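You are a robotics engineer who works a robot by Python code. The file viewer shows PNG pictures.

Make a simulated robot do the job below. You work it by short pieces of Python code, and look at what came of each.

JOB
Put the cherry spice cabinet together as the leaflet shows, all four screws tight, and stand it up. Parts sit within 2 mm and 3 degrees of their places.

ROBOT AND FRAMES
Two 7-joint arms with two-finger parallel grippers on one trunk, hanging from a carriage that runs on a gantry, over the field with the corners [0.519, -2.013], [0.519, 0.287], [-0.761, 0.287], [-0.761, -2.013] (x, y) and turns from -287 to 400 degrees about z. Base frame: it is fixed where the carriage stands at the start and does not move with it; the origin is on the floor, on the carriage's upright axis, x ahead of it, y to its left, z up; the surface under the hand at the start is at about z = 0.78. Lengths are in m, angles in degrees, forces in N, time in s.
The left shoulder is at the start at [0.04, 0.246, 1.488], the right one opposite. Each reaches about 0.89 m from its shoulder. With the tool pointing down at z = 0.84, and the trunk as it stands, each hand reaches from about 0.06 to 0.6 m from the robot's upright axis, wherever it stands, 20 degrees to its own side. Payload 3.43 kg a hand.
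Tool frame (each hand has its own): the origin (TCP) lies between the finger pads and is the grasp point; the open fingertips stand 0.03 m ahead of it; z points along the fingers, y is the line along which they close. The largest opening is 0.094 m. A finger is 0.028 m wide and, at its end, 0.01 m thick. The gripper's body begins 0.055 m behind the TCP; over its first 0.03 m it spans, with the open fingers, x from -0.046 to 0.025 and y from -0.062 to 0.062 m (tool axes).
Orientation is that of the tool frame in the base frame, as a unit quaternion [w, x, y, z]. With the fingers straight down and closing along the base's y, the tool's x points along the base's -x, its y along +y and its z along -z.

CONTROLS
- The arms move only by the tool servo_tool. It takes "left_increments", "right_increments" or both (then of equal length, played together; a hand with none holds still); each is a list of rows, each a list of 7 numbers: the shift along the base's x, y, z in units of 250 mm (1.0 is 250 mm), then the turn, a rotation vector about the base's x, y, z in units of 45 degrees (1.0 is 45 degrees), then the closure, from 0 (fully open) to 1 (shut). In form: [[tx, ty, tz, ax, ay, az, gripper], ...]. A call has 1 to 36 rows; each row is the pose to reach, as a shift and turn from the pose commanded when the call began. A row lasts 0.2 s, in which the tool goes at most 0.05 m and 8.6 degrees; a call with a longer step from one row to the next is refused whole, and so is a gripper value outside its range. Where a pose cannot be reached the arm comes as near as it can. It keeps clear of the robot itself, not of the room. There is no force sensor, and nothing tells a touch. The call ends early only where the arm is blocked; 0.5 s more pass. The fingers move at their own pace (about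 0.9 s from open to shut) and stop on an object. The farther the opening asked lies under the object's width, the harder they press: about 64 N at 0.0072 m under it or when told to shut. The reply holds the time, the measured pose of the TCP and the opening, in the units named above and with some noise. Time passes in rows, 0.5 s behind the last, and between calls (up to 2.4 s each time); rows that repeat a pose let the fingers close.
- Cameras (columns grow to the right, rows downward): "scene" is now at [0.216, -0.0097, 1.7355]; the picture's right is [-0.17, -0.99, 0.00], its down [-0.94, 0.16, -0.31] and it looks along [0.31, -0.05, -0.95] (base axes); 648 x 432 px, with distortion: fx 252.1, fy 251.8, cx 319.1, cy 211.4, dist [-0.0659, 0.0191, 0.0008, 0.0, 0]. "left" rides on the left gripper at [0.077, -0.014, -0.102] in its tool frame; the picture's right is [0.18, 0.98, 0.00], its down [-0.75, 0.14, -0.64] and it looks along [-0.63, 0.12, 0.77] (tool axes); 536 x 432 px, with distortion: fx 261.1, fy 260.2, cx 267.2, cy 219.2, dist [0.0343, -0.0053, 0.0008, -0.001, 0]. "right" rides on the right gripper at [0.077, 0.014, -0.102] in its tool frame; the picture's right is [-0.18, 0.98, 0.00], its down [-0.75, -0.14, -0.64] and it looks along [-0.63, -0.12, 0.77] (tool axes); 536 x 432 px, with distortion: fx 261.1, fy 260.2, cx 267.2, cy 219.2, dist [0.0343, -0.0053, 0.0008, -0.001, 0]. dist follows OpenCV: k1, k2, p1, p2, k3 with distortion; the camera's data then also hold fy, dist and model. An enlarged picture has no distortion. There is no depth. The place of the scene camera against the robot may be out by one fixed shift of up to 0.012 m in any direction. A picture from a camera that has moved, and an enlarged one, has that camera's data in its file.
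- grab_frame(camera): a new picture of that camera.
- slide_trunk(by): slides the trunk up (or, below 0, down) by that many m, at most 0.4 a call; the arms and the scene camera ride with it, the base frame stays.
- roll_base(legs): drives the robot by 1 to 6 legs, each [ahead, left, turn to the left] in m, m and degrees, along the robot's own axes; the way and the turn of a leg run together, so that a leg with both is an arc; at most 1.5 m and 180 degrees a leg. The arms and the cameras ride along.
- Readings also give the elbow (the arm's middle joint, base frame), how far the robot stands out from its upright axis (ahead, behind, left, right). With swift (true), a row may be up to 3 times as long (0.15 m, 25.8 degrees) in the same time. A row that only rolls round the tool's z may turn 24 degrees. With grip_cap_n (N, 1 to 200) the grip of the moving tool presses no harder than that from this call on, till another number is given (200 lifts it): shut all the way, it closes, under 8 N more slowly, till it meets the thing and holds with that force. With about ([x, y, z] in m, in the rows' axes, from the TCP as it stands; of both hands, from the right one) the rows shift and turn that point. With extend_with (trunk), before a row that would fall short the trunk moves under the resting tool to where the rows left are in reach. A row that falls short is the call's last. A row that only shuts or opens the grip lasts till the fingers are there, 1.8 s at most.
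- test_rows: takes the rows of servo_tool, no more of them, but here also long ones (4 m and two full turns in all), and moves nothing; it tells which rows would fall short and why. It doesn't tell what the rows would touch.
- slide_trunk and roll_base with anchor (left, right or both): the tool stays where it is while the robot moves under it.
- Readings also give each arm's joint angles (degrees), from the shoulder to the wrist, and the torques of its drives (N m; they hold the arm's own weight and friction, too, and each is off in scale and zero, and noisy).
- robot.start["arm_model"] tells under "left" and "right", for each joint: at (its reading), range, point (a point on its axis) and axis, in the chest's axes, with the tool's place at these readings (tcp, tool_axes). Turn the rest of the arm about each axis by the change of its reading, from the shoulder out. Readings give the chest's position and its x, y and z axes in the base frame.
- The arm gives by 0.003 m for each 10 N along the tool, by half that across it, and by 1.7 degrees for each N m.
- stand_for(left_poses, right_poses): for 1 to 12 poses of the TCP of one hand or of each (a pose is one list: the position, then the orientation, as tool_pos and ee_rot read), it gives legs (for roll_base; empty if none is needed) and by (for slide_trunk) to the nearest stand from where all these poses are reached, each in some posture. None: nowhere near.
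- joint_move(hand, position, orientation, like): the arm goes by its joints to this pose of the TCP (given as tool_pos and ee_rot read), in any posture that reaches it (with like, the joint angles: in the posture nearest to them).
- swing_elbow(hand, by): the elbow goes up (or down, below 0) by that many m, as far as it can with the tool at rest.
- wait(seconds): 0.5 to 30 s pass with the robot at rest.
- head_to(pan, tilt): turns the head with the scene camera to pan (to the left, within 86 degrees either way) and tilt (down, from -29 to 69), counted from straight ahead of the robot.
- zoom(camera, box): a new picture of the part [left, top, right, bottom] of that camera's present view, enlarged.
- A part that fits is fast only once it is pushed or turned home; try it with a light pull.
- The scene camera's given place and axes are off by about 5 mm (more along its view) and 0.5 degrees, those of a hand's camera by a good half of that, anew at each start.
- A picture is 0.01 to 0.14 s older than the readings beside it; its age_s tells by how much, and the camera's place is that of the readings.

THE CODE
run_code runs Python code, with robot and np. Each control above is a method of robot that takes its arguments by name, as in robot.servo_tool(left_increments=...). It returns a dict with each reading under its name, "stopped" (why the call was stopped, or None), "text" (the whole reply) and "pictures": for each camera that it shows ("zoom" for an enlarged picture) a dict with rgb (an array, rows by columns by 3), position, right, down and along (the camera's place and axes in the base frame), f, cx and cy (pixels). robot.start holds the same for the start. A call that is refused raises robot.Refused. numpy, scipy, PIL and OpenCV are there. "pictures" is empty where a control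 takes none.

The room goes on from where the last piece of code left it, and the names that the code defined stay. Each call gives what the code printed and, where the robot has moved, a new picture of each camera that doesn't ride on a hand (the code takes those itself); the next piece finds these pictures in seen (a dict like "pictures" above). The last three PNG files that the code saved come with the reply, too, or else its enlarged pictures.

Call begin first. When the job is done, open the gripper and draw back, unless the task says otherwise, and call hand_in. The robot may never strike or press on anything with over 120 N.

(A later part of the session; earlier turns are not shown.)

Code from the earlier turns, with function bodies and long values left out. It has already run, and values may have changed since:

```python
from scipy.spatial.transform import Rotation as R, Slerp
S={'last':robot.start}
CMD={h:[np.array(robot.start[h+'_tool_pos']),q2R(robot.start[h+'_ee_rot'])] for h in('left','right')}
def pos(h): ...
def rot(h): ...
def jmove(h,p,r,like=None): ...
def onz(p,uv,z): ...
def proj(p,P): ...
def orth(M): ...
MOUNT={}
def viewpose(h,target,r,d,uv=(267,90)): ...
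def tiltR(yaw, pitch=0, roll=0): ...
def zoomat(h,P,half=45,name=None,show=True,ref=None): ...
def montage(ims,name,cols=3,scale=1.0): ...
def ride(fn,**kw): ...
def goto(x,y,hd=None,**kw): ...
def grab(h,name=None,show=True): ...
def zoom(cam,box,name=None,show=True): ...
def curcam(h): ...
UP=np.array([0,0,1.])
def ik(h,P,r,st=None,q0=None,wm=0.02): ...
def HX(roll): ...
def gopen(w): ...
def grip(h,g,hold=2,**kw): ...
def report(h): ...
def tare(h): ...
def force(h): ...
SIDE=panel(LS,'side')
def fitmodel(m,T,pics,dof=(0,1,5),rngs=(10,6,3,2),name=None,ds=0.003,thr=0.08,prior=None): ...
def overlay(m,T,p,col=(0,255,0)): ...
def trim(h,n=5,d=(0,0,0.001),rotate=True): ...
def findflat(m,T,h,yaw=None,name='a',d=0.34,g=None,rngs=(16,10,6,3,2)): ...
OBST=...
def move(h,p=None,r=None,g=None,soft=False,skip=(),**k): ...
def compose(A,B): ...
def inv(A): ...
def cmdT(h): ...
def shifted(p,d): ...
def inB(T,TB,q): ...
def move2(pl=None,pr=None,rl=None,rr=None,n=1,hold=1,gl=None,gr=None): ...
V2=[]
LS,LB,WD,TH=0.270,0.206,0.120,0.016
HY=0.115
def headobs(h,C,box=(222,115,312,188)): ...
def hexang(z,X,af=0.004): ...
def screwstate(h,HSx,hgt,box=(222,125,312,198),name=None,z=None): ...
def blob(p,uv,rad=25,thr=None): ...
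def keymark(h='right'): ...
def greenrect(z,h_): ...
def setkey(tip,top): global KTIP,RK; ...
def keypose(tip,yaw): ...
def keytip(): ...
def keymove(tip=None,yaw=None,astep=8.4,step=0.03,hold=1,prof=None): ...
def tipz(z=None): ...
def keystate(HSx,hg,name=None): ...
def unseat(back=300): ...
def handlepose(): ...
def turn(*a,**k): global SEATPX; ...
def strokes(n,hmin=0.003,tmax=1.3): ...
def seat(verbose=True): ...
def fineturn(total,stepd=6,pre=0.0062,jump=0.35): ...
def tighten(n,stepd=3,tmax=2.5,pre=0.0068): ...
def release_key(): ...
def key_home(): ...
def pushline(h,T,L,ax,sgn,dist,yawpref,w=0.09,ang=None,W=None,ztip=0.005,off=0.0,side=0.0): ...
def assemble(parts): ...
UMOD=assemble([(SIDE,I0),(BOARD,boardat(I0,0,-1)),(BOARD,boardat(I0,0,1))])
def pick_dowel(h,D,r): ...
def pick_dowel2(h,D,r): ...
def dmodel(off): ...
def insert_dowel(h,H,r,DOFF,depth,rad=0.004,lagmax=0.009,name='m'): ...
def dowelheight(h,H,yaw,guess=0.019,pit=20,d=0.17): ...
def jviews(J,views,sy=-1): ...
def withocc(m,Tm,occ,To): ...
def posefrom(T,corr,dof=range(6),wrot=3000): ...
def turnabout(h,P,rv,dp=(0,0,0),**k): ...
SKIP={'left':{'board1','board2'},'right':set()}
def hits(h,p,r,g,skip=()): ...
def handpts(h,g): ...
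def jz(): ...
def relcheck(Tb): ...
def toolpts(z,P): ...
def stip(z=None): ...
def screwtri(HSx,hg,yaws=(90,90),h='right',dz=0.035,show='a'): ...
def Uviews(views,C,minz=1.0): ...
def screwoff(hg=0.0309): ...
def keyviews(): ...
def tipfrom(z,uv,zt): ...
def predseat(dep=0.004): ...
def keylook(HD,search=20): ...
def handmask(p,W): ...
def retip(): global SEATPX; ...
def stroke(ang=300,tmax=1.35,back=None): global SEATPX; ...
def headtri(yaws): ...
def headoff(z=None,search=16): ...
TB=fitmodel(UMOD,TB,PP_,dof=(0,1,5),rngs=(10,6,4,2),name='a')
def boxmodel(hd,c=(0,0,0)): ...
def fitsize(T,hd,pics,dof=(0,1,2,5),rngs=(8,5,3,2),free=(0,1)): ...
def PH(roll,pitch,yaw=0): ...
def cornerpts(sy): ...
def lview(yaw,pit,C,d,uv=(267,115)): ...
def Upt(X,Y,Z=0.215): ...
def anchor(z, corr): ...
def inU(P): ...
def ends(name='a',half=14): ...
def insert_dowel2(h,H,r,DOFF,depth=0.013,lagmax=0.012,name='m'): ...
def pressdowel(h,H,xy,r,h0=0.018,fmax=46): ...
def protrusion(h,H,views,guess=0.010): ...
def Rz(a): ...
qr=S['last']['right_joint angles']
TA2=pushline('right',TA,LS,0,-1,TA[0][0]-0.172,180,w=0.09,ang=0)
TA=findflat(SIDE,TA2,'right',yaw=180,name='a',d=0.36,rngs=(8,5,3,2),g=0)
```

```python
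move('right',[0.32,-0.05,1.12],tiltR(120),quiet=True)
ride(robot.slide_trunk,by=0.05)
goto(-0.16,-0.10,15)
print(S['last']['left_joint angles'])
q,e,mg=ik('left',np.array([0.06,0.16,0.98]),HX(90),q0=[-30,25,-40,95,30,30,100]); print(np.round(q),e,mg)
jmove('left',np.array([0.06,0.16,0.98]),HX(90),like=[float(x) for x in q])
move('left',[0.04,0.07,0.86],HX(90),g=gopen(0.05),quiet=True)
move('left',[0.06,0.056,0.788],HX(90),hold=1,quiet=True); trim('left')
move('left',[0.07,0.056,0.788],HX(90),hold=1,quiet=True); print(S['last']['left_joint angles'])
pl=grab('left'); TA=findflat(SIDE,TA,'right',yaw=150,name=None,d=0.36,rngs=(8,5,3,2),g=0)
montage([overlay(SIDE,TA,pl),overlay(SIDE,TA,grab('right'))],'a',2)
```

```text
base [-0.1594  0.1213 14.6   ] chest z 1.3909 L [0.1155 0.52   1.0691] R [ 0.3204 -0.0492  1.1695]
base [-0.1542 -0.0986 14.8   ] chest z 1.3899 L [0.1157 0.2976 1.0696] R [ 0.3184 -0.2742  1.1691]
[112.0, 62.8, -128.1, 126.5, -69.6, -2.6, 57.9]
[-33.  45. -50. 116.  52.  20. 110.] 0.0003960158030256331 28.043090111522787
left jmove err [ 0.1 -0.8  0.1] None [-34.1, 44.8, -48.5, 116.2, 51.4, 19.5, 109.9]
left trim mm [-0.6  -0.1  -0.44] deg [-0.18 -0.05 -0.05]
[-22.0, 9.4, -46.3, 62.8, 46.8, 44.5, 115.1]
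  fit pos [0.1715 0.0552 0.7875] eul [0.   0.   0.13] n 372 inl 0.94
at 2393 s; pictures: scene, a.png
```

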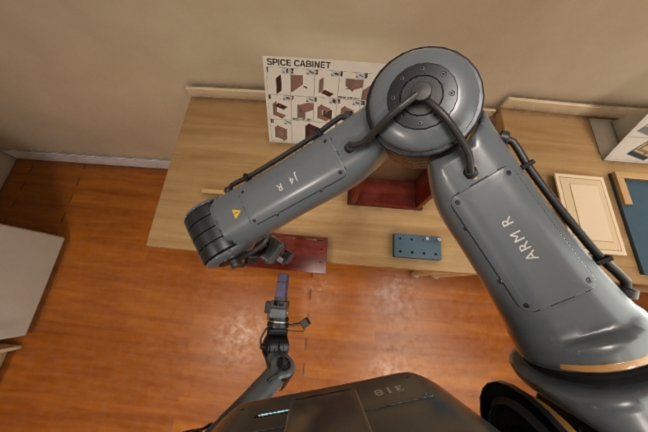

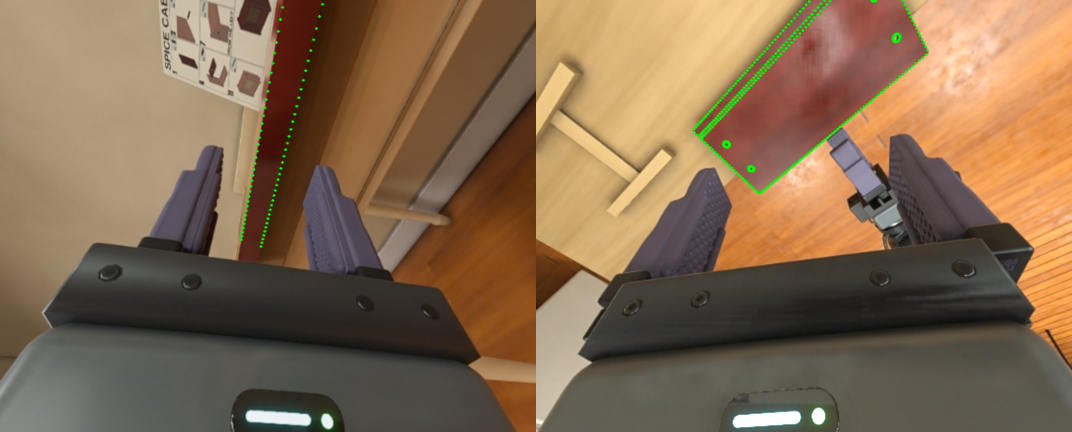

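```python
move('left',[0.119,0.0552,0.788],HX(90),step=0.012,hold=1,quiet=True)
tare('left'); grip('left',1,hold=5); print(np.round(force('left'),1))
AINH=compose(inv(cmdT('left')),TA)
move('left',[0.119,0.0552,0.805],step=0.004,hold=1,quiet=True); print(np.round(force('left'),1),S['last']['left_opening'])
p=grab('right'); pl=grab('left')
Ta=fitmodel(SIDE,compose(cmdT('left'),AINH),[p,pl],dof=range(6),rngs=(6,4,2),name='a')
```

```text
left opening 0.0197 None
[ 0.4 -0.5 -1.4 -0.2 -0.2  0.3]
[ 3.3 -1.3 -5.2  0.   0.1  0.3] 0.0197
  fit pos [0.1697 0.056  0.8043] eul [-0.07 -0.09  0.14] n 412 inl 0.93
at 2397 s; pictures: scene, a.png
```

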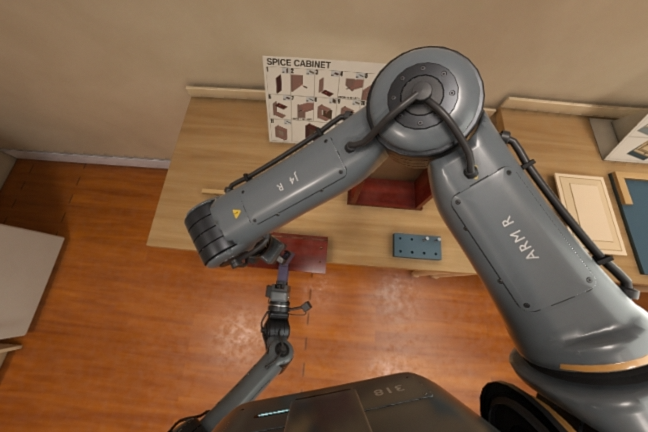

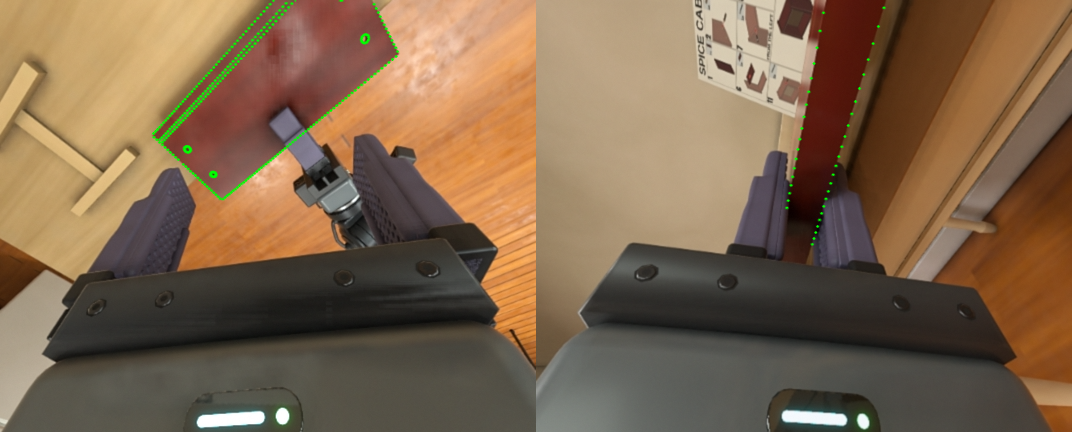

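```python
move('right',[0.33,-0.28,1.16],tiltR(100),quiet=True)
move('left',[0.119,0.055,0.98],step=0.02,quiet=True)
move('left',None,HX(180),astep=4,quiet=True); move('left',[0.13,0.055,1.0],HX(270),astep=4,hold=1,quiet=True); report('left'); print(S['last']['left_joint angles'])
ql=S['last']['left_joint angles']; qr=[110,10,-120,90,-60,20,10]
tests=[('left',[0.369,-0.2707,1.04],HX(270),ql),('left',[0.397,-0.156,0.90],HX(0),[0,20,-65,75,55,10,-150]),('left',[0.397,-0.386,0.90],HX(0),[0,20,-65,75,55,10,-150]),('right',[0.396,-0.156,1.20],tiltR(200),qr),('right',[0.396,-0.386,1.20],tiltR(200),qr),('right',[0.247,-0.443,0.855],tiltR(90),qr),('right',[0.468,-0.553,0.926],tiltR(0),[60,30,-100,80,-60,0,140])]
for st in ([-0.12,-0.35,15,1.42],[-0.10,-0.35,5,1.43],[-0.10,-0.30,0,1.45],[-0.12,-0.40,20,1.42],[-0.08,-0.33,10,1.45],[-0.06,-0.35,15,1.46]):
    out=[]
    for h,P,r_,q0 in tests:
        q,e,mg=ik(h,np.array(P),r_,st=np.array(st),q0=q0); out.append('%s%d(j2 %d,j7 %d)'%('!' if e>0.02 else '',mg,q[1],q[6]))
    print(st,*out)
```

```text
left cmd [0.13  0.055 1.   ] read-cmd [0.4 0.7 0.6] rot [ 0.23 -0.   -0.23] tq [3.05 1.42 2.28 8.19 0.47 1.57 0.34] open 0.0197
[-8.3, 34.5, -75.9, 113.6, 64.3, 5.2, -79.7]
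[-0.12, -0.35, 15, 1.42] 30(j2 7,j7 -80) 32(j2 10,j7 -136) !0(j2 -22,j7 -167) 12(j2 -10,j7 -18) 18(j2 28,j7 -22) 26(j2 38,j7 71) 19(j2 44,j7 131)
[-0.1, -0.35, 5, 1.43] 33(j2 10,j7 -84) 26(j2 17,j7 -137) 0(j2 -22,j7 -156) !0(j2 -22,j7 -33) 20(j2 15,j7 -24) 26(j2 27,j7 68) 18(j2 29,j7 127)
[-0.1, -0.3, 0, 1.45] 27(j2 4,j7 -85) 24(j2 10,j7 -139) !0(j2 -22,j7 -167) 1(j2 -21,j7 -26) 20(j2 16,j7 -30) 28(j2 29,j7 56) 19(j2 24,j7 114)
[-0.12, -0.4, 20, 1.42] 34(j2 11,j7 -75) 33(j2 10,j7 -132) !0(j2 -22,j7 -171) 10(j2 -12,j7 -17) 18(j2 27,j7 -17) 26(j2 35,j7 79) 18(j2 46,j7 137)
[-0.08, -0.33, 10, 1.45] 29(j2 6,j7 -84) 26(j2 10,j7 -136) !0(j2 -22,j7 -171) 11(j2 -11,j7 -15) 19(j2 26,j7 -20) 30(j2 35,j7 65) 20(j2 41,j7 127)
[-0.06, -0.35, 15, 1.46] 31(j2 8,j7 -82) 27(j2 9,j7 -134) !0(j2 -22,j7 -171) 15(j2 -7,j7 -8) 19(j2 30,j7 -13) 33(j2 36,j7 70) 22(j2 48,j7 133)
at 2413 s; pictures: scene
```

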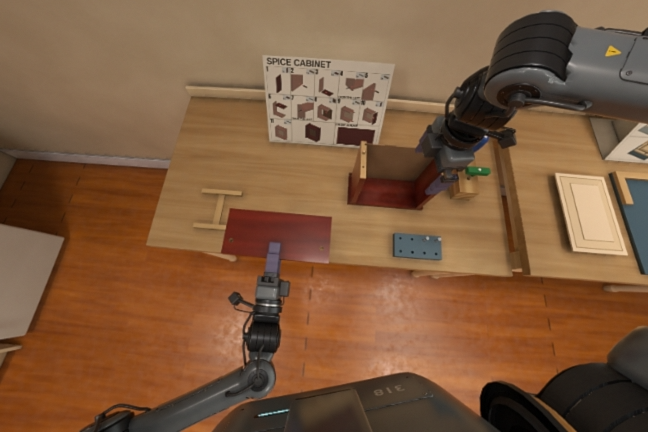

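```python
move('left',[0.11,0.055,1.0],quiet=True)
ride(robot.slide_trunk,by=0.05)
goto(-0.08,-0.38,15)
move('left',[0.17,-0.24,1.05],HX(270),quiet=True); trim('left')
trim('right')
PP_=[];FE={}
for yaw,pit,C in [(30,-5,[0.42,-0.30,0.98]),(100,-15,[0.42,-0.29,0.98]),(170,-8,[0.42,-0.27,0.98])]:
    rr=tiltR(yaw,pit); P=viewpose('right',np.array(C),rr,0.31,(267,110)); move('right',P,rr,hold=1,quiet=True); p=grab('right'); PP_.append(p)
    for sy in(-1,1):
        z=zoomat('right',[Upt(0.06,sy*HY),Upt(-0.06,sy*HY)],8); PP_.append(z)
UM2=assemble([(UMOD,(np.zeros(3),np.eye(3)))]); UM2['circ']=[c for c in UMOD['circ'] if not(abs(c[0][0]-0.02)<0.002 and c[0][2]>0.2)]+[(np.array([0.02,s*HY,0.215+0.0092]),UP,0.0028) for s in(-1,1)]
UM2['boxes']=UM2['boxes']+[(np.array([0.0484,0,0.111]),np.array([0.0015,0.112,0.109]))]
TB2=fitmodel(UM2,TB,PP_,dof=(0,1,2,5),rngs=(10,6,4,2))
montage([overlay(UM2,TB2,p) for p in PP_],'a',3)
```

```text
base [-0.1591 -0.1023 14.3   ] chest z 1.4381 L [0.1106 0.0565 1.0503] R [ 0.3298 -0.282   1.2091]
base [-0.0771 -0.3831 15.4   ] chest z 1.4371 L [ 0.1897 -0.2215  1.0503] R [ 0.413  -0.5556  1.2084]
left trim mm [-1.44 -0.52  0.68] deg [0.23 0.11 0.11]
right trim mm [-0.12 -1.52 -0.22] deg [-0.02  0.16 -0.16]
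  fit pos [ 0.4202 -0.2734  0.7879] eul [0.   0.   0.36] n 3016 inl 0.74
at 2430 s; pictures: scene, a.png
```

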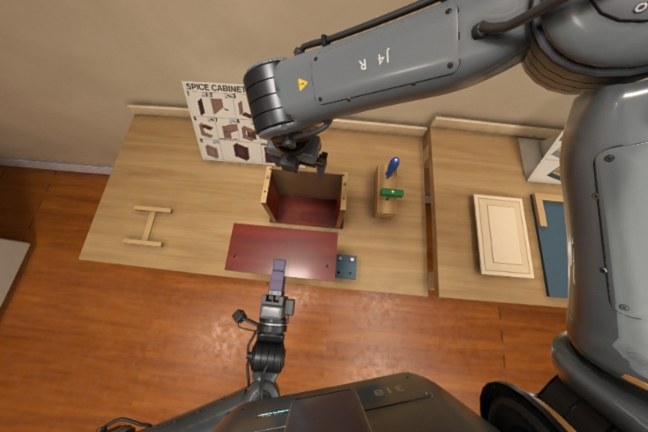

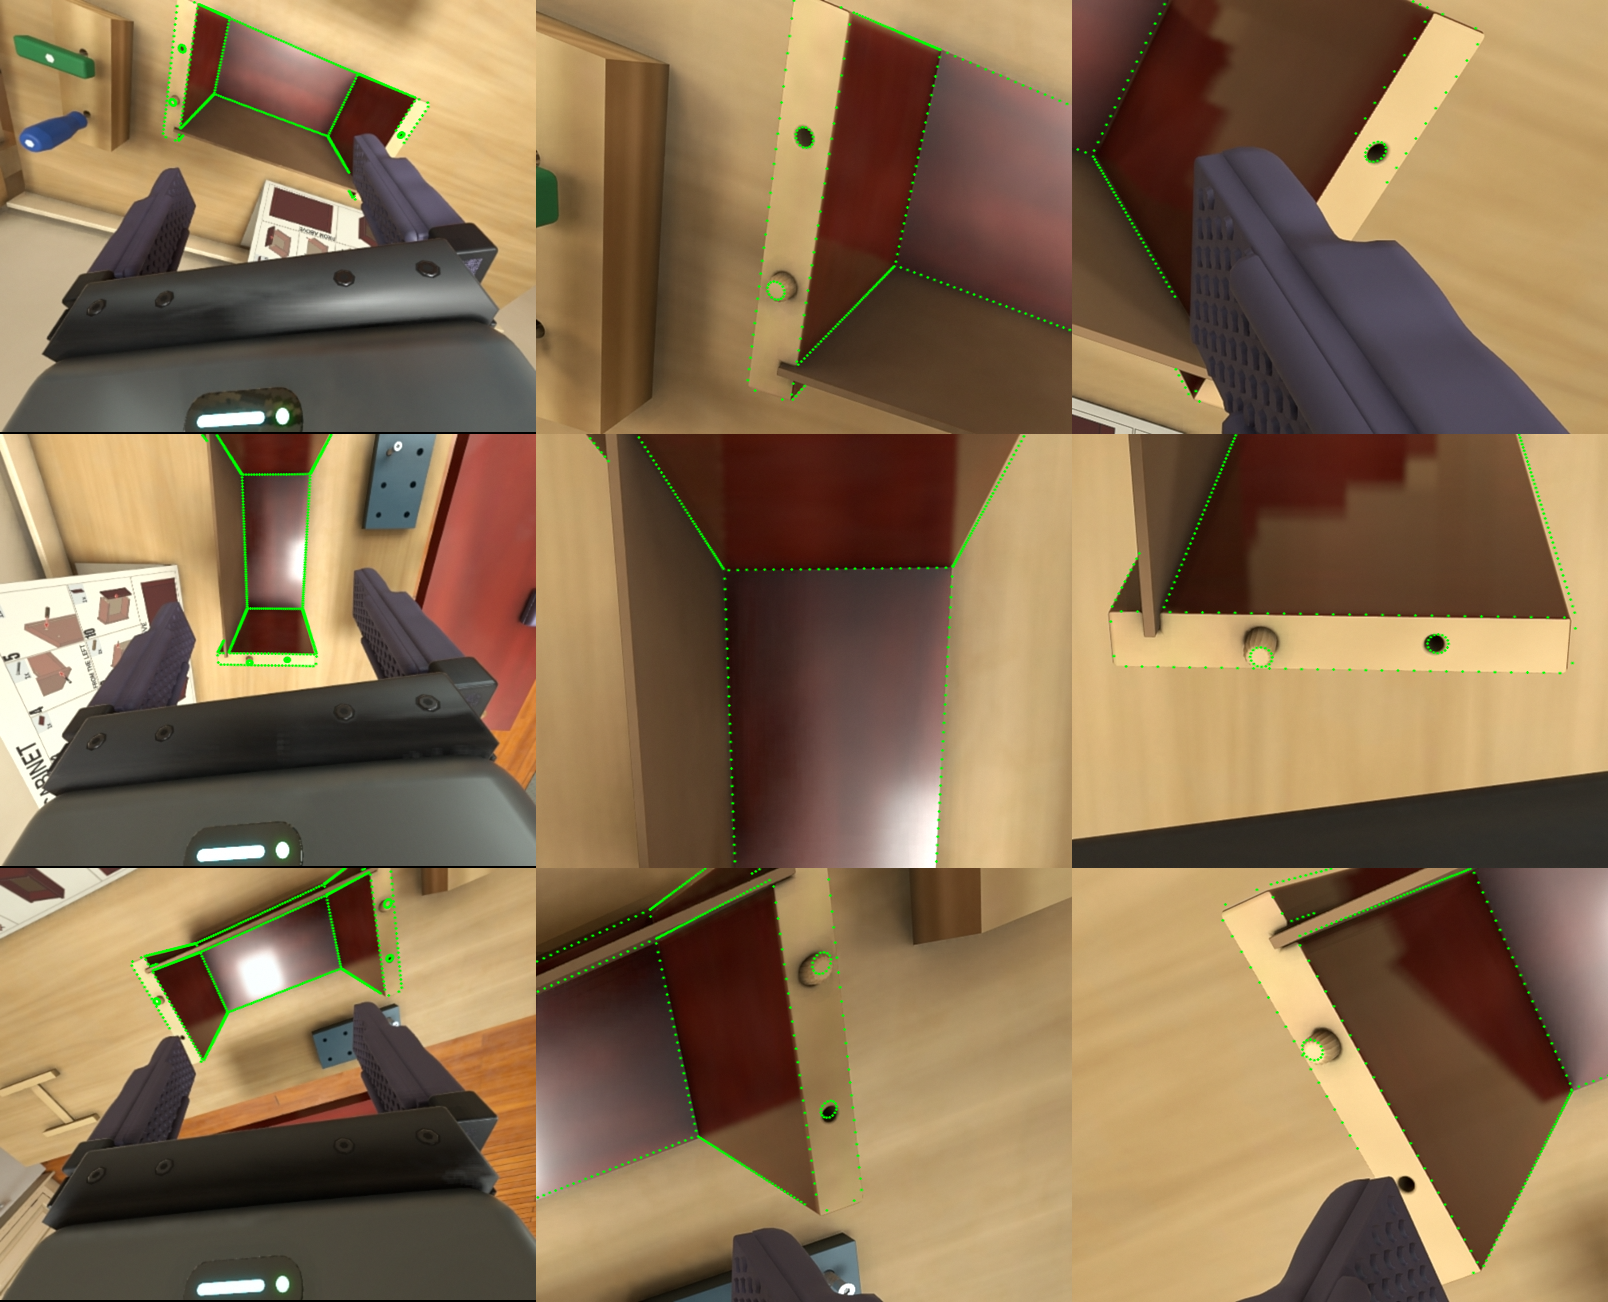

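```python
TB=(np.array([TB2[0][0],TB2[0][1],0.7875]),TB2[1])
RX=np.diag([1.,-1,-1])
def sideat(gap): return compose(TB,(np.array([0,0,0.223+gap]),RX))
AINH=compose(inv((np.array([0.119,0.0552,0.805]),HX(90).as_matrix())),(np.array([0.1705,0.0556,0.8046]),Rz(0.13)))
def handfor(T): H=compose(T,inv(AINH)); return H[0],R.from_matrix(orth(H[1]))
move('right',[0.42,-0.48,1.17],tiltR(100,15),quiet=True)
P,r_=handfor(sideat(0.04)); print(P)
move('left',P,r_,step=0.025,quiet=True)
P,r_=handfor(sideat(0.016)); move('left',P,r_,step=0.01,hold=1,quiet=True); report('left')
OBST['A']=((0.355,-0.412,1.0),(0.485,-0.135,1.04)); SKIP['left']={'A','U'}
def endviews(views):
    V=[]
    for yaw,pit,sy,d in views:
        C=Upt(0.0,sy*0.12,0.215); rr=tiltR(yaw,pit); P=viewpose('right',C,rr,d,(267,120))
        if np.linalg.norm(P-CMD['right'][0])>0.12: 
            move('right',[*CMD['right'][0][:2],max(CMD['right'][0][2],1.13)],quiet=True); move('right',[*P[:2],max(P[2],1.13)],rr,quiet=True)
        move('right',P,rr,hold=1,quiet=True)
        V.append((grab('right'),zoomat('right',[Upt(0.06,sy*0.135,0.245),Upt(-0.06,sy*0.135,0.245),Upt(0.06,sy*0.12,0.18),Upt(-0.06,sy*0.12,0.18)],6)))
    return V
V=endviews([(100,45,-1,0.24)])
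Ta=sideat(0.016)
mU=withocc(UM2,TB,SIDE,Ta); mA=withocc(SIDE,Ta,UM2,TB)
q=dict(V[0][1]); q['rgb']=overlay(mU,TB,q,(0,255,255)); montage([V[0][0]['rgb'],overlay(mA,Ta,q),grab('left')['rgb']],'a',3)
```

```text
[ 0.3687 -0.2735  1.0501]
left cmd [ 0.3687 -0.2735  1.0261] read-cmd [-0.9  1.7 -1.8] rot [-0.11 -0.   -0.37] tq [ 9.21 -4.55  4.74  9.59  0.69  1.37  0.3 ] open 0.0197
at 2437 s; pictures: scene, a.png
```

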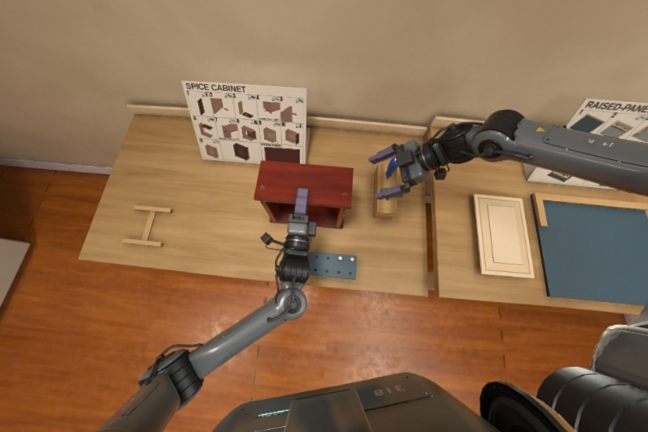

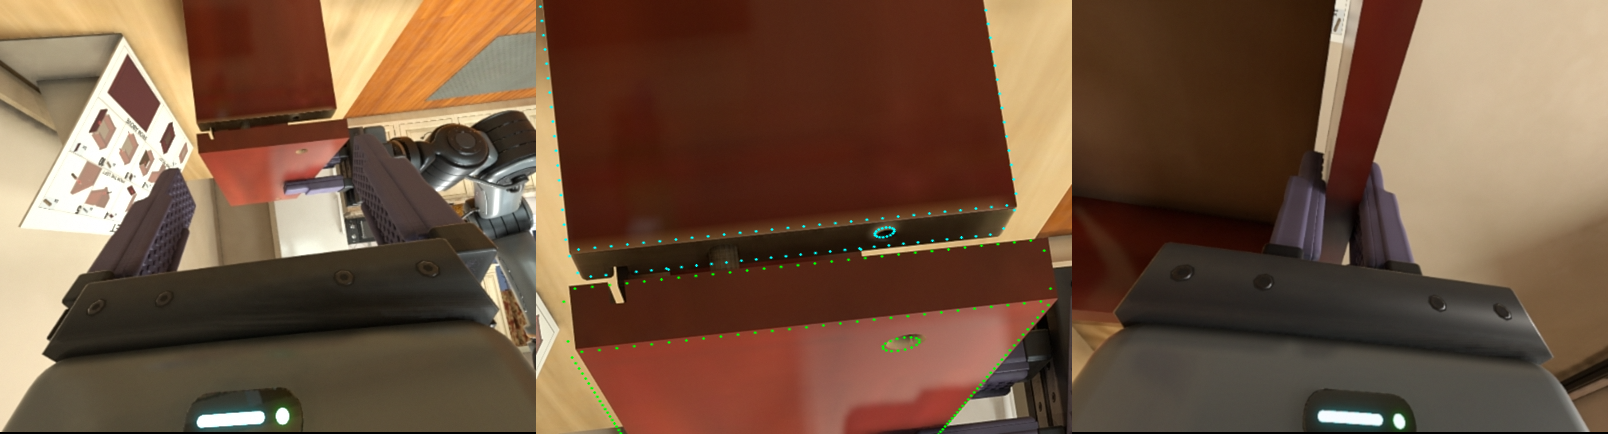

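```python
def backview(yaw,pit,C,d,boxes):
    rr=tiltR(yaw,pit); P=viewpose('right',np.array(C),rr,d,(267,120))
    move('right',P,rr,hold=1,quiet=True)
    return tuple([grab('right')]+[zoomat('right',b,6) for b in boxes])
def ebox(sy): return [Upt(0.06,sy*0.135,0.25),Upt(-0.02,sy*0.135,0.25),Upt(0.06,sy*0.09,0.19),Upt(0.06,sy*0.135,0.19)]
move('right',[0.46,-0.48,1.14],tiltR(125,35),quiet=True)
V2=[backview(140,35,Upt(0.03,-0.06,0.215),0.29,[ebox(-1)]),backview(170,30,Upt(0.04,0.03,0.215),0.30,[ebox(1)])]
print(S['last']['right_joint angles'])
def sidefit(V,Ta):
    # per view: register the U, then fit the side over all views
    W=[]; Tu=fitmodel(mU,TB,[q for v in V for q in v],dof=(0,1,5),rngs=(6,4,2))
    for v in V:
        T1=fitmodel(mU,Tu,list(v),dof=(0,1,2),rngs=(5,3,2)); d=Tu[0]-T1[0]; W+=[shifted(q,d) for q in v]
    T=fitmodel(mA,Ta,W,dof=range(6),rngs=(8,5,3,2)); ims=[]
    for q in W:
        q2=dict(q); q2['rgb']=overlay(mU,Tu,q,(0,255,255)); ims.append(overlay(mA,T,q2))
    montage(ims[0::2]+ims[1::2],'a',len(V))
    for sy in(-1,1): print(' hole',sy,inB(T,Tu,[0.02,-sy*HY,0.008])-[20,sy*115,215],'screw',inB(T,Tu,[-0.025,-sy*HY,0.008])-[-25,sy*115,215])
    return Tu,T
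Tu,Ta=sidefit(V+V2,Ta)
```

```text
!!! STOPPED None ['right hand out of reach, approached as far as the arm can: row 3 (row 3: joint 3 at its end (1 is at the shoulder); short by 0.025 m and 6.0 degrees)']
right at [ 0.5461 -0.3468  1.1441] err mm [-19.3 -81.5  -7.4] ang 17.9 open 0.094
Traceback (most recent call last):
  File "code257", line 7, in <module>
    V2=[backview(140,35,Upt(0.03,-0.06,0.215),0.29,[ebox(-1)]),backview(170,30,Upt(0.04,0.03,0.215),0.30,[ebox(1)])]
                                                               ~~~~~~~~^^^^^^^^^^^^^^^^^^^^^^^^^^^^^^^^^^^^^^^^^^^^
  File "code257", line 3, in backview
    move('right',P,rr,hold=1,quiet=True)
    ~~~~^^^^^^^^^^^^^^^^^^^^^^^^^^^^^^^^
  File "code56", line 24, in move
    if not res['ok'] and not soft: raise Short(h)
                                   ^^^^^^^^^^^^^^
Short: right
at 2441 s; pictures: scene, 2816_zoom.png
```

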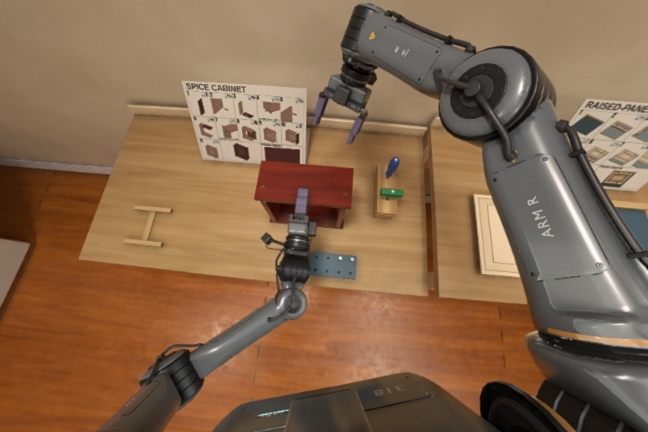

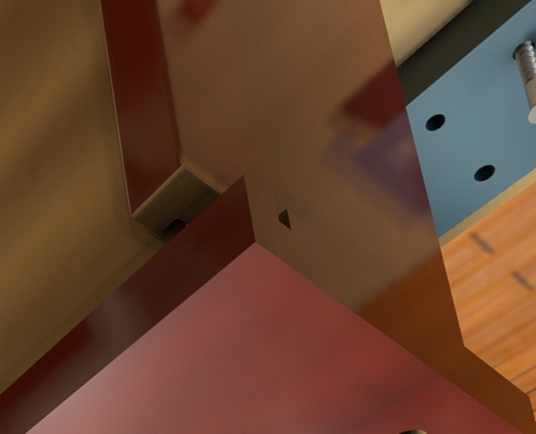

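```python
def holeview(sy,ztop,yaw=100,d=0.19):
    C=Upt(-0.025,sy*HY); C[2]=ztop
    rr=tiltR(yaw,0); t,M=MOUNT['right']; P=C+[0,0,d]-rr.apply(t)
    move('right',P,rr,hold=1,quiet=True); z=zoomat('right',C,11); return z,C
move('right',[0.47,-0.38,1.16],tiltR(120,5),quiet=True)
HV=[]
for sy,yaw in((-1,100),(1,120)):
    z,C=holeview(sy,1.0345,yaw); HV.append(z); print(z['position']-C, proj(curcam('right'),C))
montage([np.clip((z['rgb']/255.)**0.6*255,0,255).astype(np.uint8) for z in HV],'a',2,1.5)
```

```text
[0.0005 0.0039 0.1884] [[266.3555  -9.3218]]
!!! STOPPED None ['right hand out of reach, approached as far as the arm can: row 6 (row 6: joint 2 at its end (1 is at the shoulder); short by 0.026 m and 2.0 degrees)']
right at [ 0.3722 -0.1096  1.123 ] err mm [  3.9 -25.7  -0.8] ang 1.9 open 0.094
Traceback (most recent call last):
  File "code258", line 8, in <module>
    z,C=holeview(sy,1.0345,yaw); HV.append(z); print(z['position']-C, proj(curcam('right'),C))
        ~~~~~~~~^^^^^^^^^^^^^^^
  File "code258", line 4, in holeview
    move('right',P,rr,hold=1,quiet=True); z=zoomat('right',C,11); return z,C
    ~~~~^^^^^^^^^^^^^^^^^^^^^^^^^^^^^^^^
  File "code56", line 24, in move
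    if not res['ok'] and not soft: raise Short(h)
                                   ^^^^^^^^^^^^^^
Short: right
at 2445 s; pictures: scene, 2821_zoom.png
```

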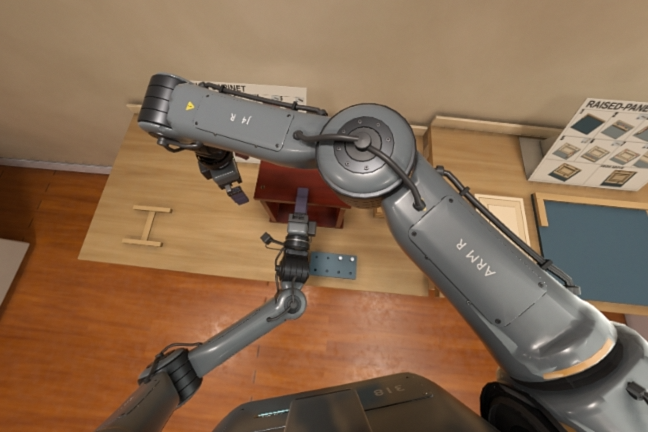

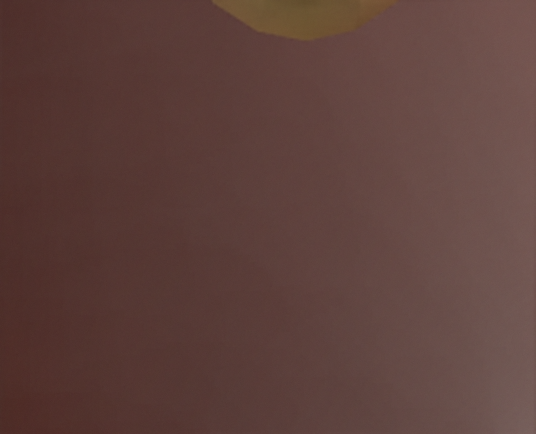

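```python
def holeview(sy,ztop,yaw=100,d=0.20,pit=-10):
    C=Upt(-0.025,sy*HY); C[2]=ztop
    rr=tiltR(yaw,pit); t,M=MOUNT['right']; P=C+[0,0,d]-rr.apply(t)
    move('right',P,rr,hold=1,quiet=True); z=zoomat('right',C,11); return z,C
def gam(z,g=0.6): return np.clip((z['rgb']/255.)**g*255,0,255).astype(np.uint8)
move('right',[0.38,-0.25,1.14],tiltR(180),quiet=True); trim('right')
HV=[]
for sy,yaw in((1,260),(-1,200)):
    z,C=holeview(sy,1.0345,yaw); HV.append(z); print(z['position']-C, proj(curcam('right'),C),S['last']['right_joint angles'])
montage([gam(z) for z in HV],'a',2,1.5)
```

```text
right trim mm [-0.66  0.3  -0.8 ] deg [ 0.11 -0.34 -0.37]
[-0.0033 -0.0021  0.2   ] [[277.0349  60.2087]] [110.1, 0.1, -126.9, 93.2, -43.4, 13.3, -59.9]
[-0.0047  0.0019  0.1998] [[277.6984  58.2047]] [112.2, 23.6, -126.4, 124.7, -56.9, -7.4, 0.3]
at 2455 s; pictures: scene, a.png
```

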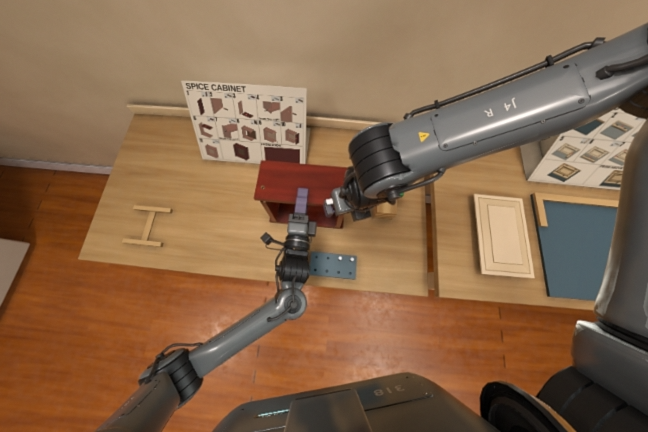

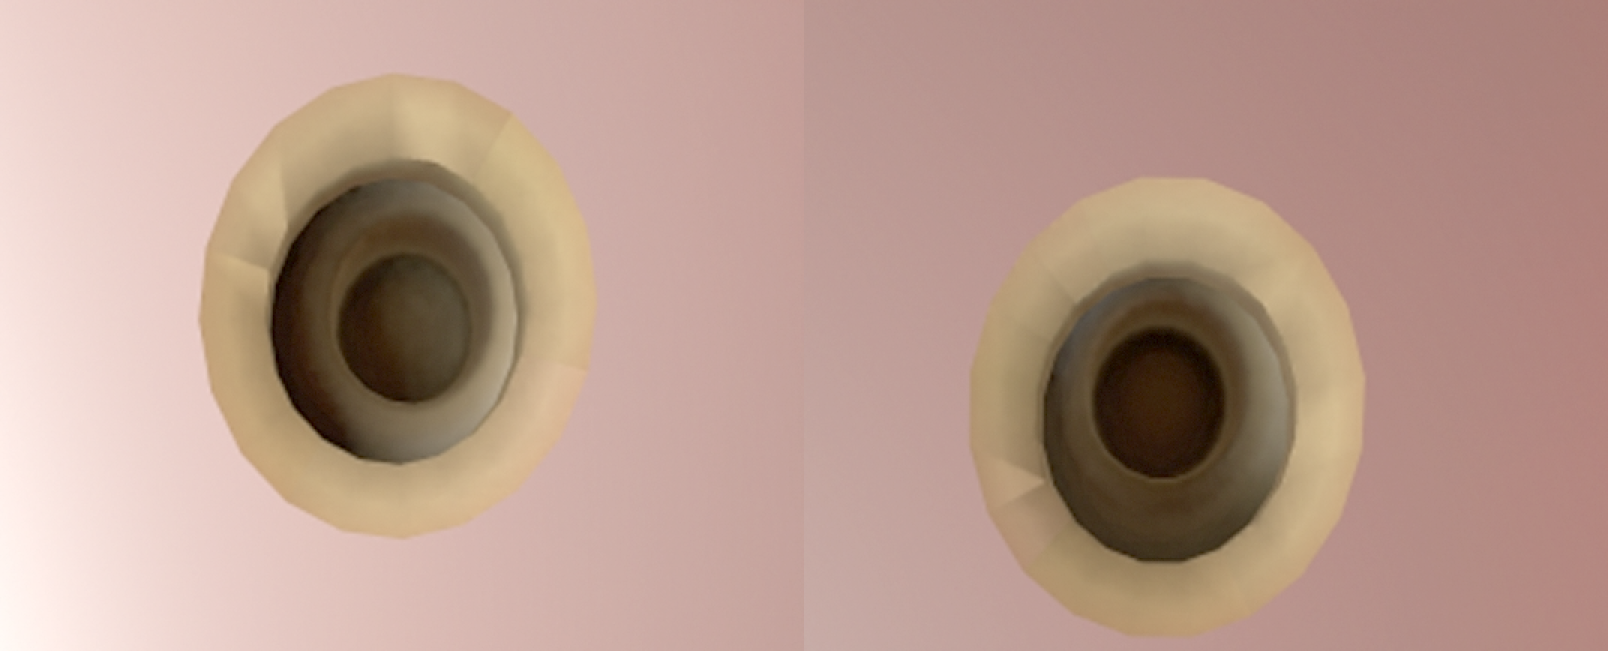

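```python
def thru(z,cs,lo,pb,ztop):
    a=onz(z,np.array(cs)/1.5,ztop)[0]; b=onz(z,np.array(lo)/1.5,ztop-0.016)[0]; c=onz(z,np.array(pb)/1.5,0.9625)[0]
    print('top',a,'lower-top',np.round((b-a)[:2]*1000,2),'pilot-lower',np.round((c-b)[:2]*1000,2)); return (c-b)[:2]
e1=thru(HV[0],(398,305),(394,321),(404,328),1.0345); e2=thru(HV[1],(1167-804,407),(1169-804,420),(1159-804,404),1.0345)
```

```text
top [ 0.3943 -0.1579  1.0345] lower-top [ 0.01 -0.12] pilot-lower [1.1  0.35]
top [ 0.3938 -0.3882  1.0345] lower-top [-0.11 -0.24] pilot-lower [1.08 0.01]
at 2455 s; pictures: none, as the robot has not moved
```

```python
move('left',CMD['left'][0]+[0.0011,0.0002,-0.004],step=0.002,hold=1,quiet=True); tare('left')
C=Upt(-0.025,-HY); C[2]=1.0305; ims=[gam(zoomat('right',C,11))]
for i in range(6):
    move('left',CMD['left'][0]-[0,0,0.0015],hold=1,quiet=True); f=force('left'); print(round(CMD['left'][0][2],4),pos('left')[2],np.round(f,2),np.round(np.degrees((rot('left')*CMD['left'][1].inv()).as_rotvec()),2))
    if f[2]>9: break
ims.append(gam(zoomat('right',C,11))); ims.append(zoom('left',[200,0,400,161])['rgb'])
montage(ims,'a',3)
```

```text
1.0206 1.0207 [ 2.18 -0.98  0.04 -0.11  0.25  0.03] [-0.11 -0.   -0.37]
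1.0191 1.018 [ 0.94  2.19 -0.13 -0.05  0.02 -0.39] [-0.23 -0.   -0.03]
1.0176 1.0177 [-0.21  1.5   1.38 -0.01 -0.07  0.21] [ 0.   -0.34 -0.14]
1.0161 1.0171 [ 1.55  2.55  5.26  0.07  0.12 -0.35] [-0.23 -0.57 -0.14]
1.0146 1.0167 [-1.69  3.21  6.39  0.07 -0.12 -0.26] [-0.05 -0.75 -0.2 ]
1.0131 1.0144 [-1.64  3.49  9.3   0.1  -0.15 -0.34] [-0.11 -0.92 -0.14]
at 2459 s; pictures: scene, a.png
```

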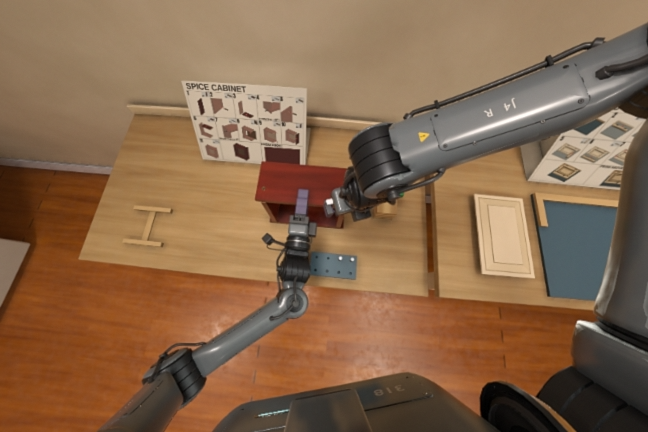

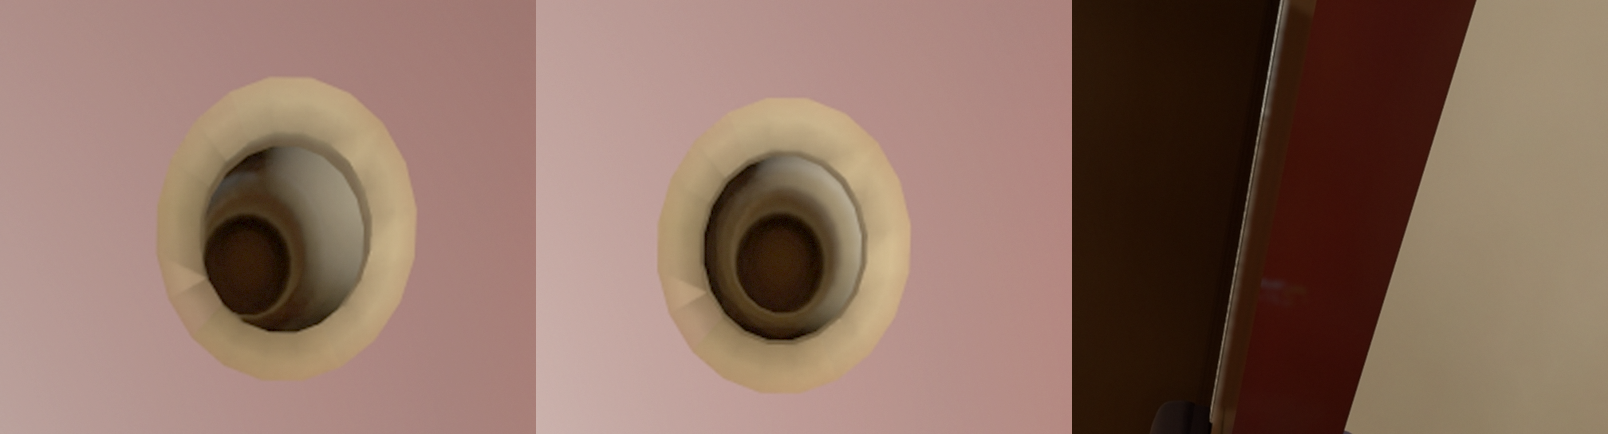

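```python
move('left',CMD['left'][0]+[0,0,0.002],hold=1,quiet=True); print(np.round(force('left'),1))
move('right',[0.42,-0.47,1.15],tiltR(130,15),quiet=True)
C=Upt(0.0484,-0.125,0.218); rr=tiltR(100,58); P=viewpose('right',C,rr,0.24,(267,105)); print(P)
move('right',P,rr,hold=1,quiet=True)
z1=zoomat('right',[Upt(0.06,-0.125,0.235),Upt(-0.06,-0.125,0.2)],8); z2=zoomat('right',Upt(0.0484,-0.12,0.219),18)
montage([gam(z1),gam(z2)],'a',2,1.5); print(z2['position'])
```

```text
[-1.4  3.8  6.3  0.   0.1  0. ]
[ 0.4896 -0.5     1.0841]
[ 0.4993 -0.6267  1.0743]
at 2464 s; pictures: scene, a.png
```

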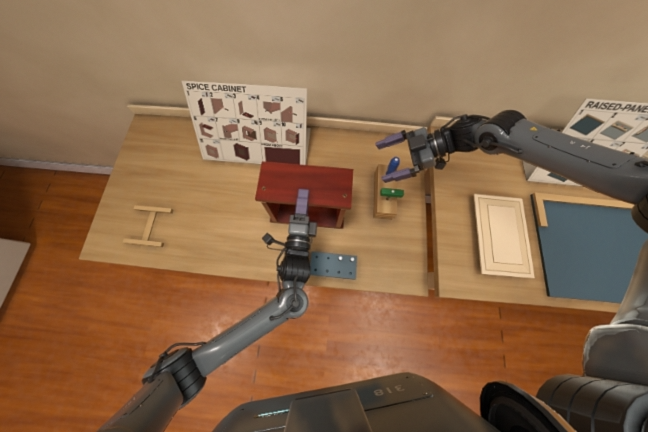

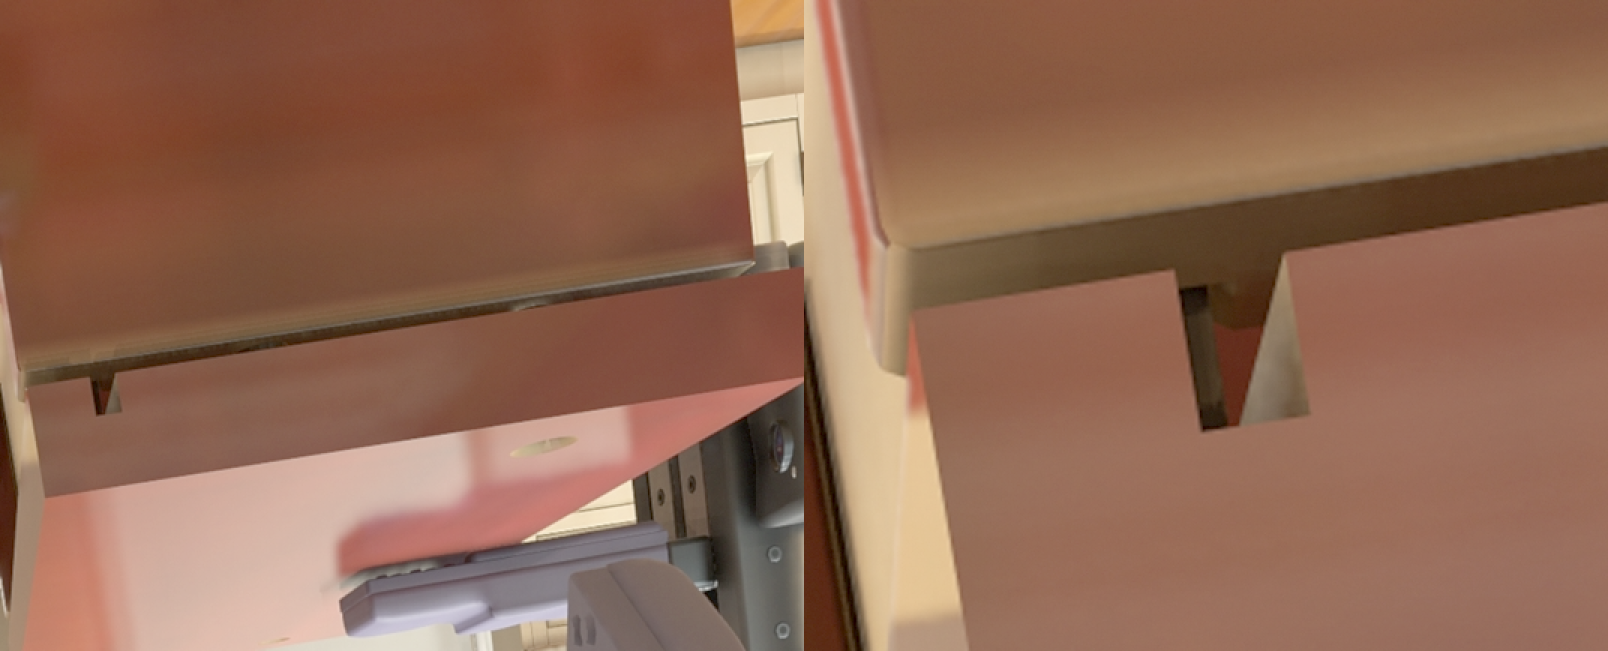

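```python
move('right',[0.46,-0.46,1.14],tiltR(100,20),quiet=True)
PTc=Upt(0.022,0.0); r=tiltR(90); 
move('right',[PTc[0],PTc[1],1.10],r,g=1,hold=3,quiet=True); trim('right')
SKIP['right']={'A','U'}
move('right',[PTc[0],PTc[1],1.0235+0.03+0.006],r,hold=1,quiet=True); move('right',[PTc[0],PTc[1],1.0235+0.03+0.003],r,hold=1,quiet=True); tare('right')
for i in range(16):
    fl=force('left')[2]
    move2(pl=CMD['left'][0]-[0,0,0.001 if fl<3 else 0],pr=CMD['right'][0]-[0,0,0.002])
    fr=force('right'); fl=force('left')
    print('R tip cmd %.4f read %.4f'%(CMD['right'][0][2]-0.03,pos('right')[2]-0.03),np.round(fr[:3],1),'L cmd %.4f read %.4f'%(CMD['left'][0][2],pos('left')[2]),np.round(fl[:3],1),np.round(np.degrees((rot('left')*CMD['left'][1].inv()).as_rotvec()),2))
    if fr[2]>52: break
z=zoom('left',[200,0,400,161],'a')
```

```text
right trim mm [ 0.48  0.14 -0.16] deg [0.65 0.   0.  ]
R tip cmd 1.0245 read 1.0246 [-0.3 -0.2  0.5] L cmd 1.0151 read 1.0158 [0.7 2.5 6.6] [-0.05 -0.63 -0.2 ]
R tip cmd 1.0225 read 1.0235 [-0.6  1.   3.5] L cmd 1.0151 read 1.0157 [0.2 2.2 6.5] [-0.11 -0.46 -0.14]
R tip cmd 1.0205 read 1.0230 [-2.  -0.7  6.3] L cmd 1.0151 read 1.0154 [0.4 2.9 6.8] [-0.11 -0.46 -0.14]
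R tip cmd 1.0185 read 1.0233 [-4.1 -1.9 11. ] L cmd 1.0151 read 1.0151 [2.5 1.9 4.2] [-0.23 -0.23 -0.26]
R tip cmd 1.0165 read 1.0224 [-6.  -3.1 15.4] L cmd 1.0151 read 1.0146 [0.6 2.7 4.3] [-0.23 -0.23 -0.26]
R tip cmd 1.0145 read 1.0219 [-5.9 -1.4 18.1] L cmd 1.0151 read 1.0134 [1.  4.  2.3] [-0.11 -0.12 -0.26]
R tip cmd 1.0125 read 1.0218 [-4.7 -2.4 20.7] L cmd 1.0141 read 1.0138 [1.  2.3 2.6] [-0.23 -0.23 -0.26]
R tip cmd 1.0105 read 1.0205 [-4.9 -3.4 24.2] L cmd 1.0131 read 1.0127 [1.2 3.8 2.5] [-0.34 -0.12 -0.26]
R tip cmd 1.0085 read 1.0203 [-7.  -4.3 28. ] L cmd 1.0121 read 1.0116 [0.2 2.7 2.3] [-0.34 -0.12 -0.26]
R tip cmd 1.0065 read 1.0197 [-7.7 -3.3 30.6] L cmd 1.0111 read 1.0110 [1.  3.6 4.3] [-0.23 -0.23 -0.26]
R tip cmd 1.0045 read 1.0196 [-8.7 -5.  32.7] L cmd 1.0111 read 1.0109 [0.4 4.3 4.6] [-0.11 -0.12 -0.26]
R tip cmd 1.0025 read 1.0190 [-10.5  -4.6  39.6] L cmd 1.0111 read 1.0110 [1.6 4.  4.3] [-0.11 -0.12 -0.26]
R tip cmd 1.0005 read 1.0190 [-12.4  -5.3  44.6] L cmd 1.0111 read 1.0119 [-0.8  4.1  4.8] [-0.11 -0.   -0.14]
R tip cmd 0.9985 read 1.0190 [-13.7  -8.   51. ] L cmd 1.0111 read 1.0119 [0.9 4.2 3.7] [-0.11 -0.   -0.14]
R tip cmd 0.9965 read 1.0190 [-12.6  -5.7  51.2] L cmd 1.0111 read 1.0119 [-0.2  3.9  4.1] [-0.11 -0.   -0.14]
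R tip cmd 0.9945 read 1.0193 [-14.4  -6.9  55.8] L cmd 1.0111 read 1.0120 [0.1 4.7 5.6] [-0.11 -0.   -0.14]
at 2479 s; pictures: scene, a.png
```

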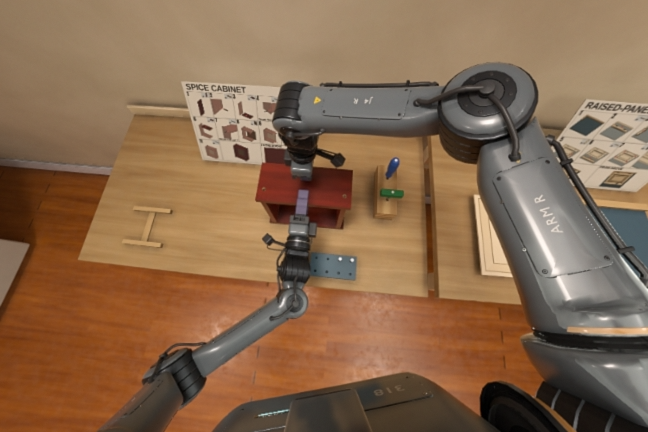

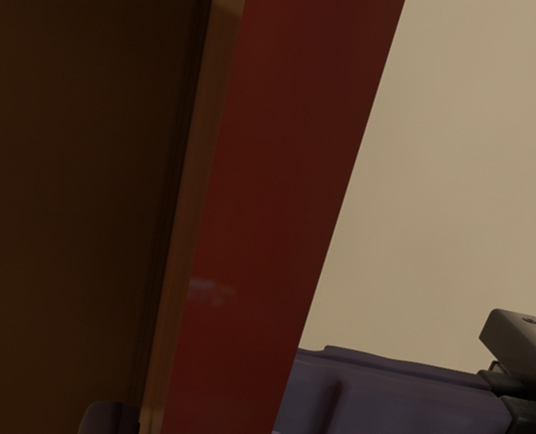

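```python
move('right',[PTc[0],PTc[1],1.019+0.03+0.004],r,step=0.008,hold=1,quiet=True)
grip('left',gopen(0.05),hold=4); move('left',CMD['left'][0]+[-0.07,0,0],step=0.02,quiet=True)
for sy in(-1,1):
    Q=Upt(0.018,sy*0.113)
    move('right',[*CMD['right'][0][:2],1.065],r,quiet=True); move('right',[Q[0],Q[1],1.065],r,quiet=True); move('right',[Q[0],Q[1],1.019+0.03+0.003],r,step=0.006,hold=1,quiet=True); tare('right')
    for dz in(0.006,0.005,0.004,0.003,0.003):
        move('right',CMD['right'][0]-[0,0,dz],step=0.003,hold=1,quiet=True); f=force('right'); print(sy,round(pos('right')[2]-0.03,4),np.round(f[:3],1))
        if f[2]>33: break
    move('right',[Q[0],Q[1],1.019+0.03+0.004],r,step=0.008,quiet=True)
move('right',[0.42,-0.25,1.13],r,g=0,quiet=True); SKIP['right']=set()
OBST['U']=((0.355,-0.412,0.78),(0.485,-0.135,1.022)); OBST.pop('A'); SKIP['left']=set()
move('left',[0.22,-0.2,0.98],HX(315),quiet=True); move('left',[0.24,-0.2,0.93],PH(0,-12),hold=1,quiet=True)
pl=grab('left'); ims=[pl['rgb']]
for sy in(1,-1): ims.append(gam(zoomat('left',Upt(-0.06,sy*HY),14),0.7))
montage(ims,'a',3)
```

```text
left opening 0.0499 None
-1 1.0198 [-2.4 -1.   8.6]
-1 1.0198 [-7.1 -3.  21.3]
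-1 1.0184 [-10.3  -4.   31. ]
-1 1.0184 [-11.1  -4.2  37.1]
1 1.0188 [-2.5 -1.1  6.7]
1 1.0188 [-6.9 -4.4 20.2]
1 1.0188 [-8.5 -5.3 28.7]
1 1.0188 [-9.4 -4.9 34.8]
at 2505 s; pictures: scene, a.png
```

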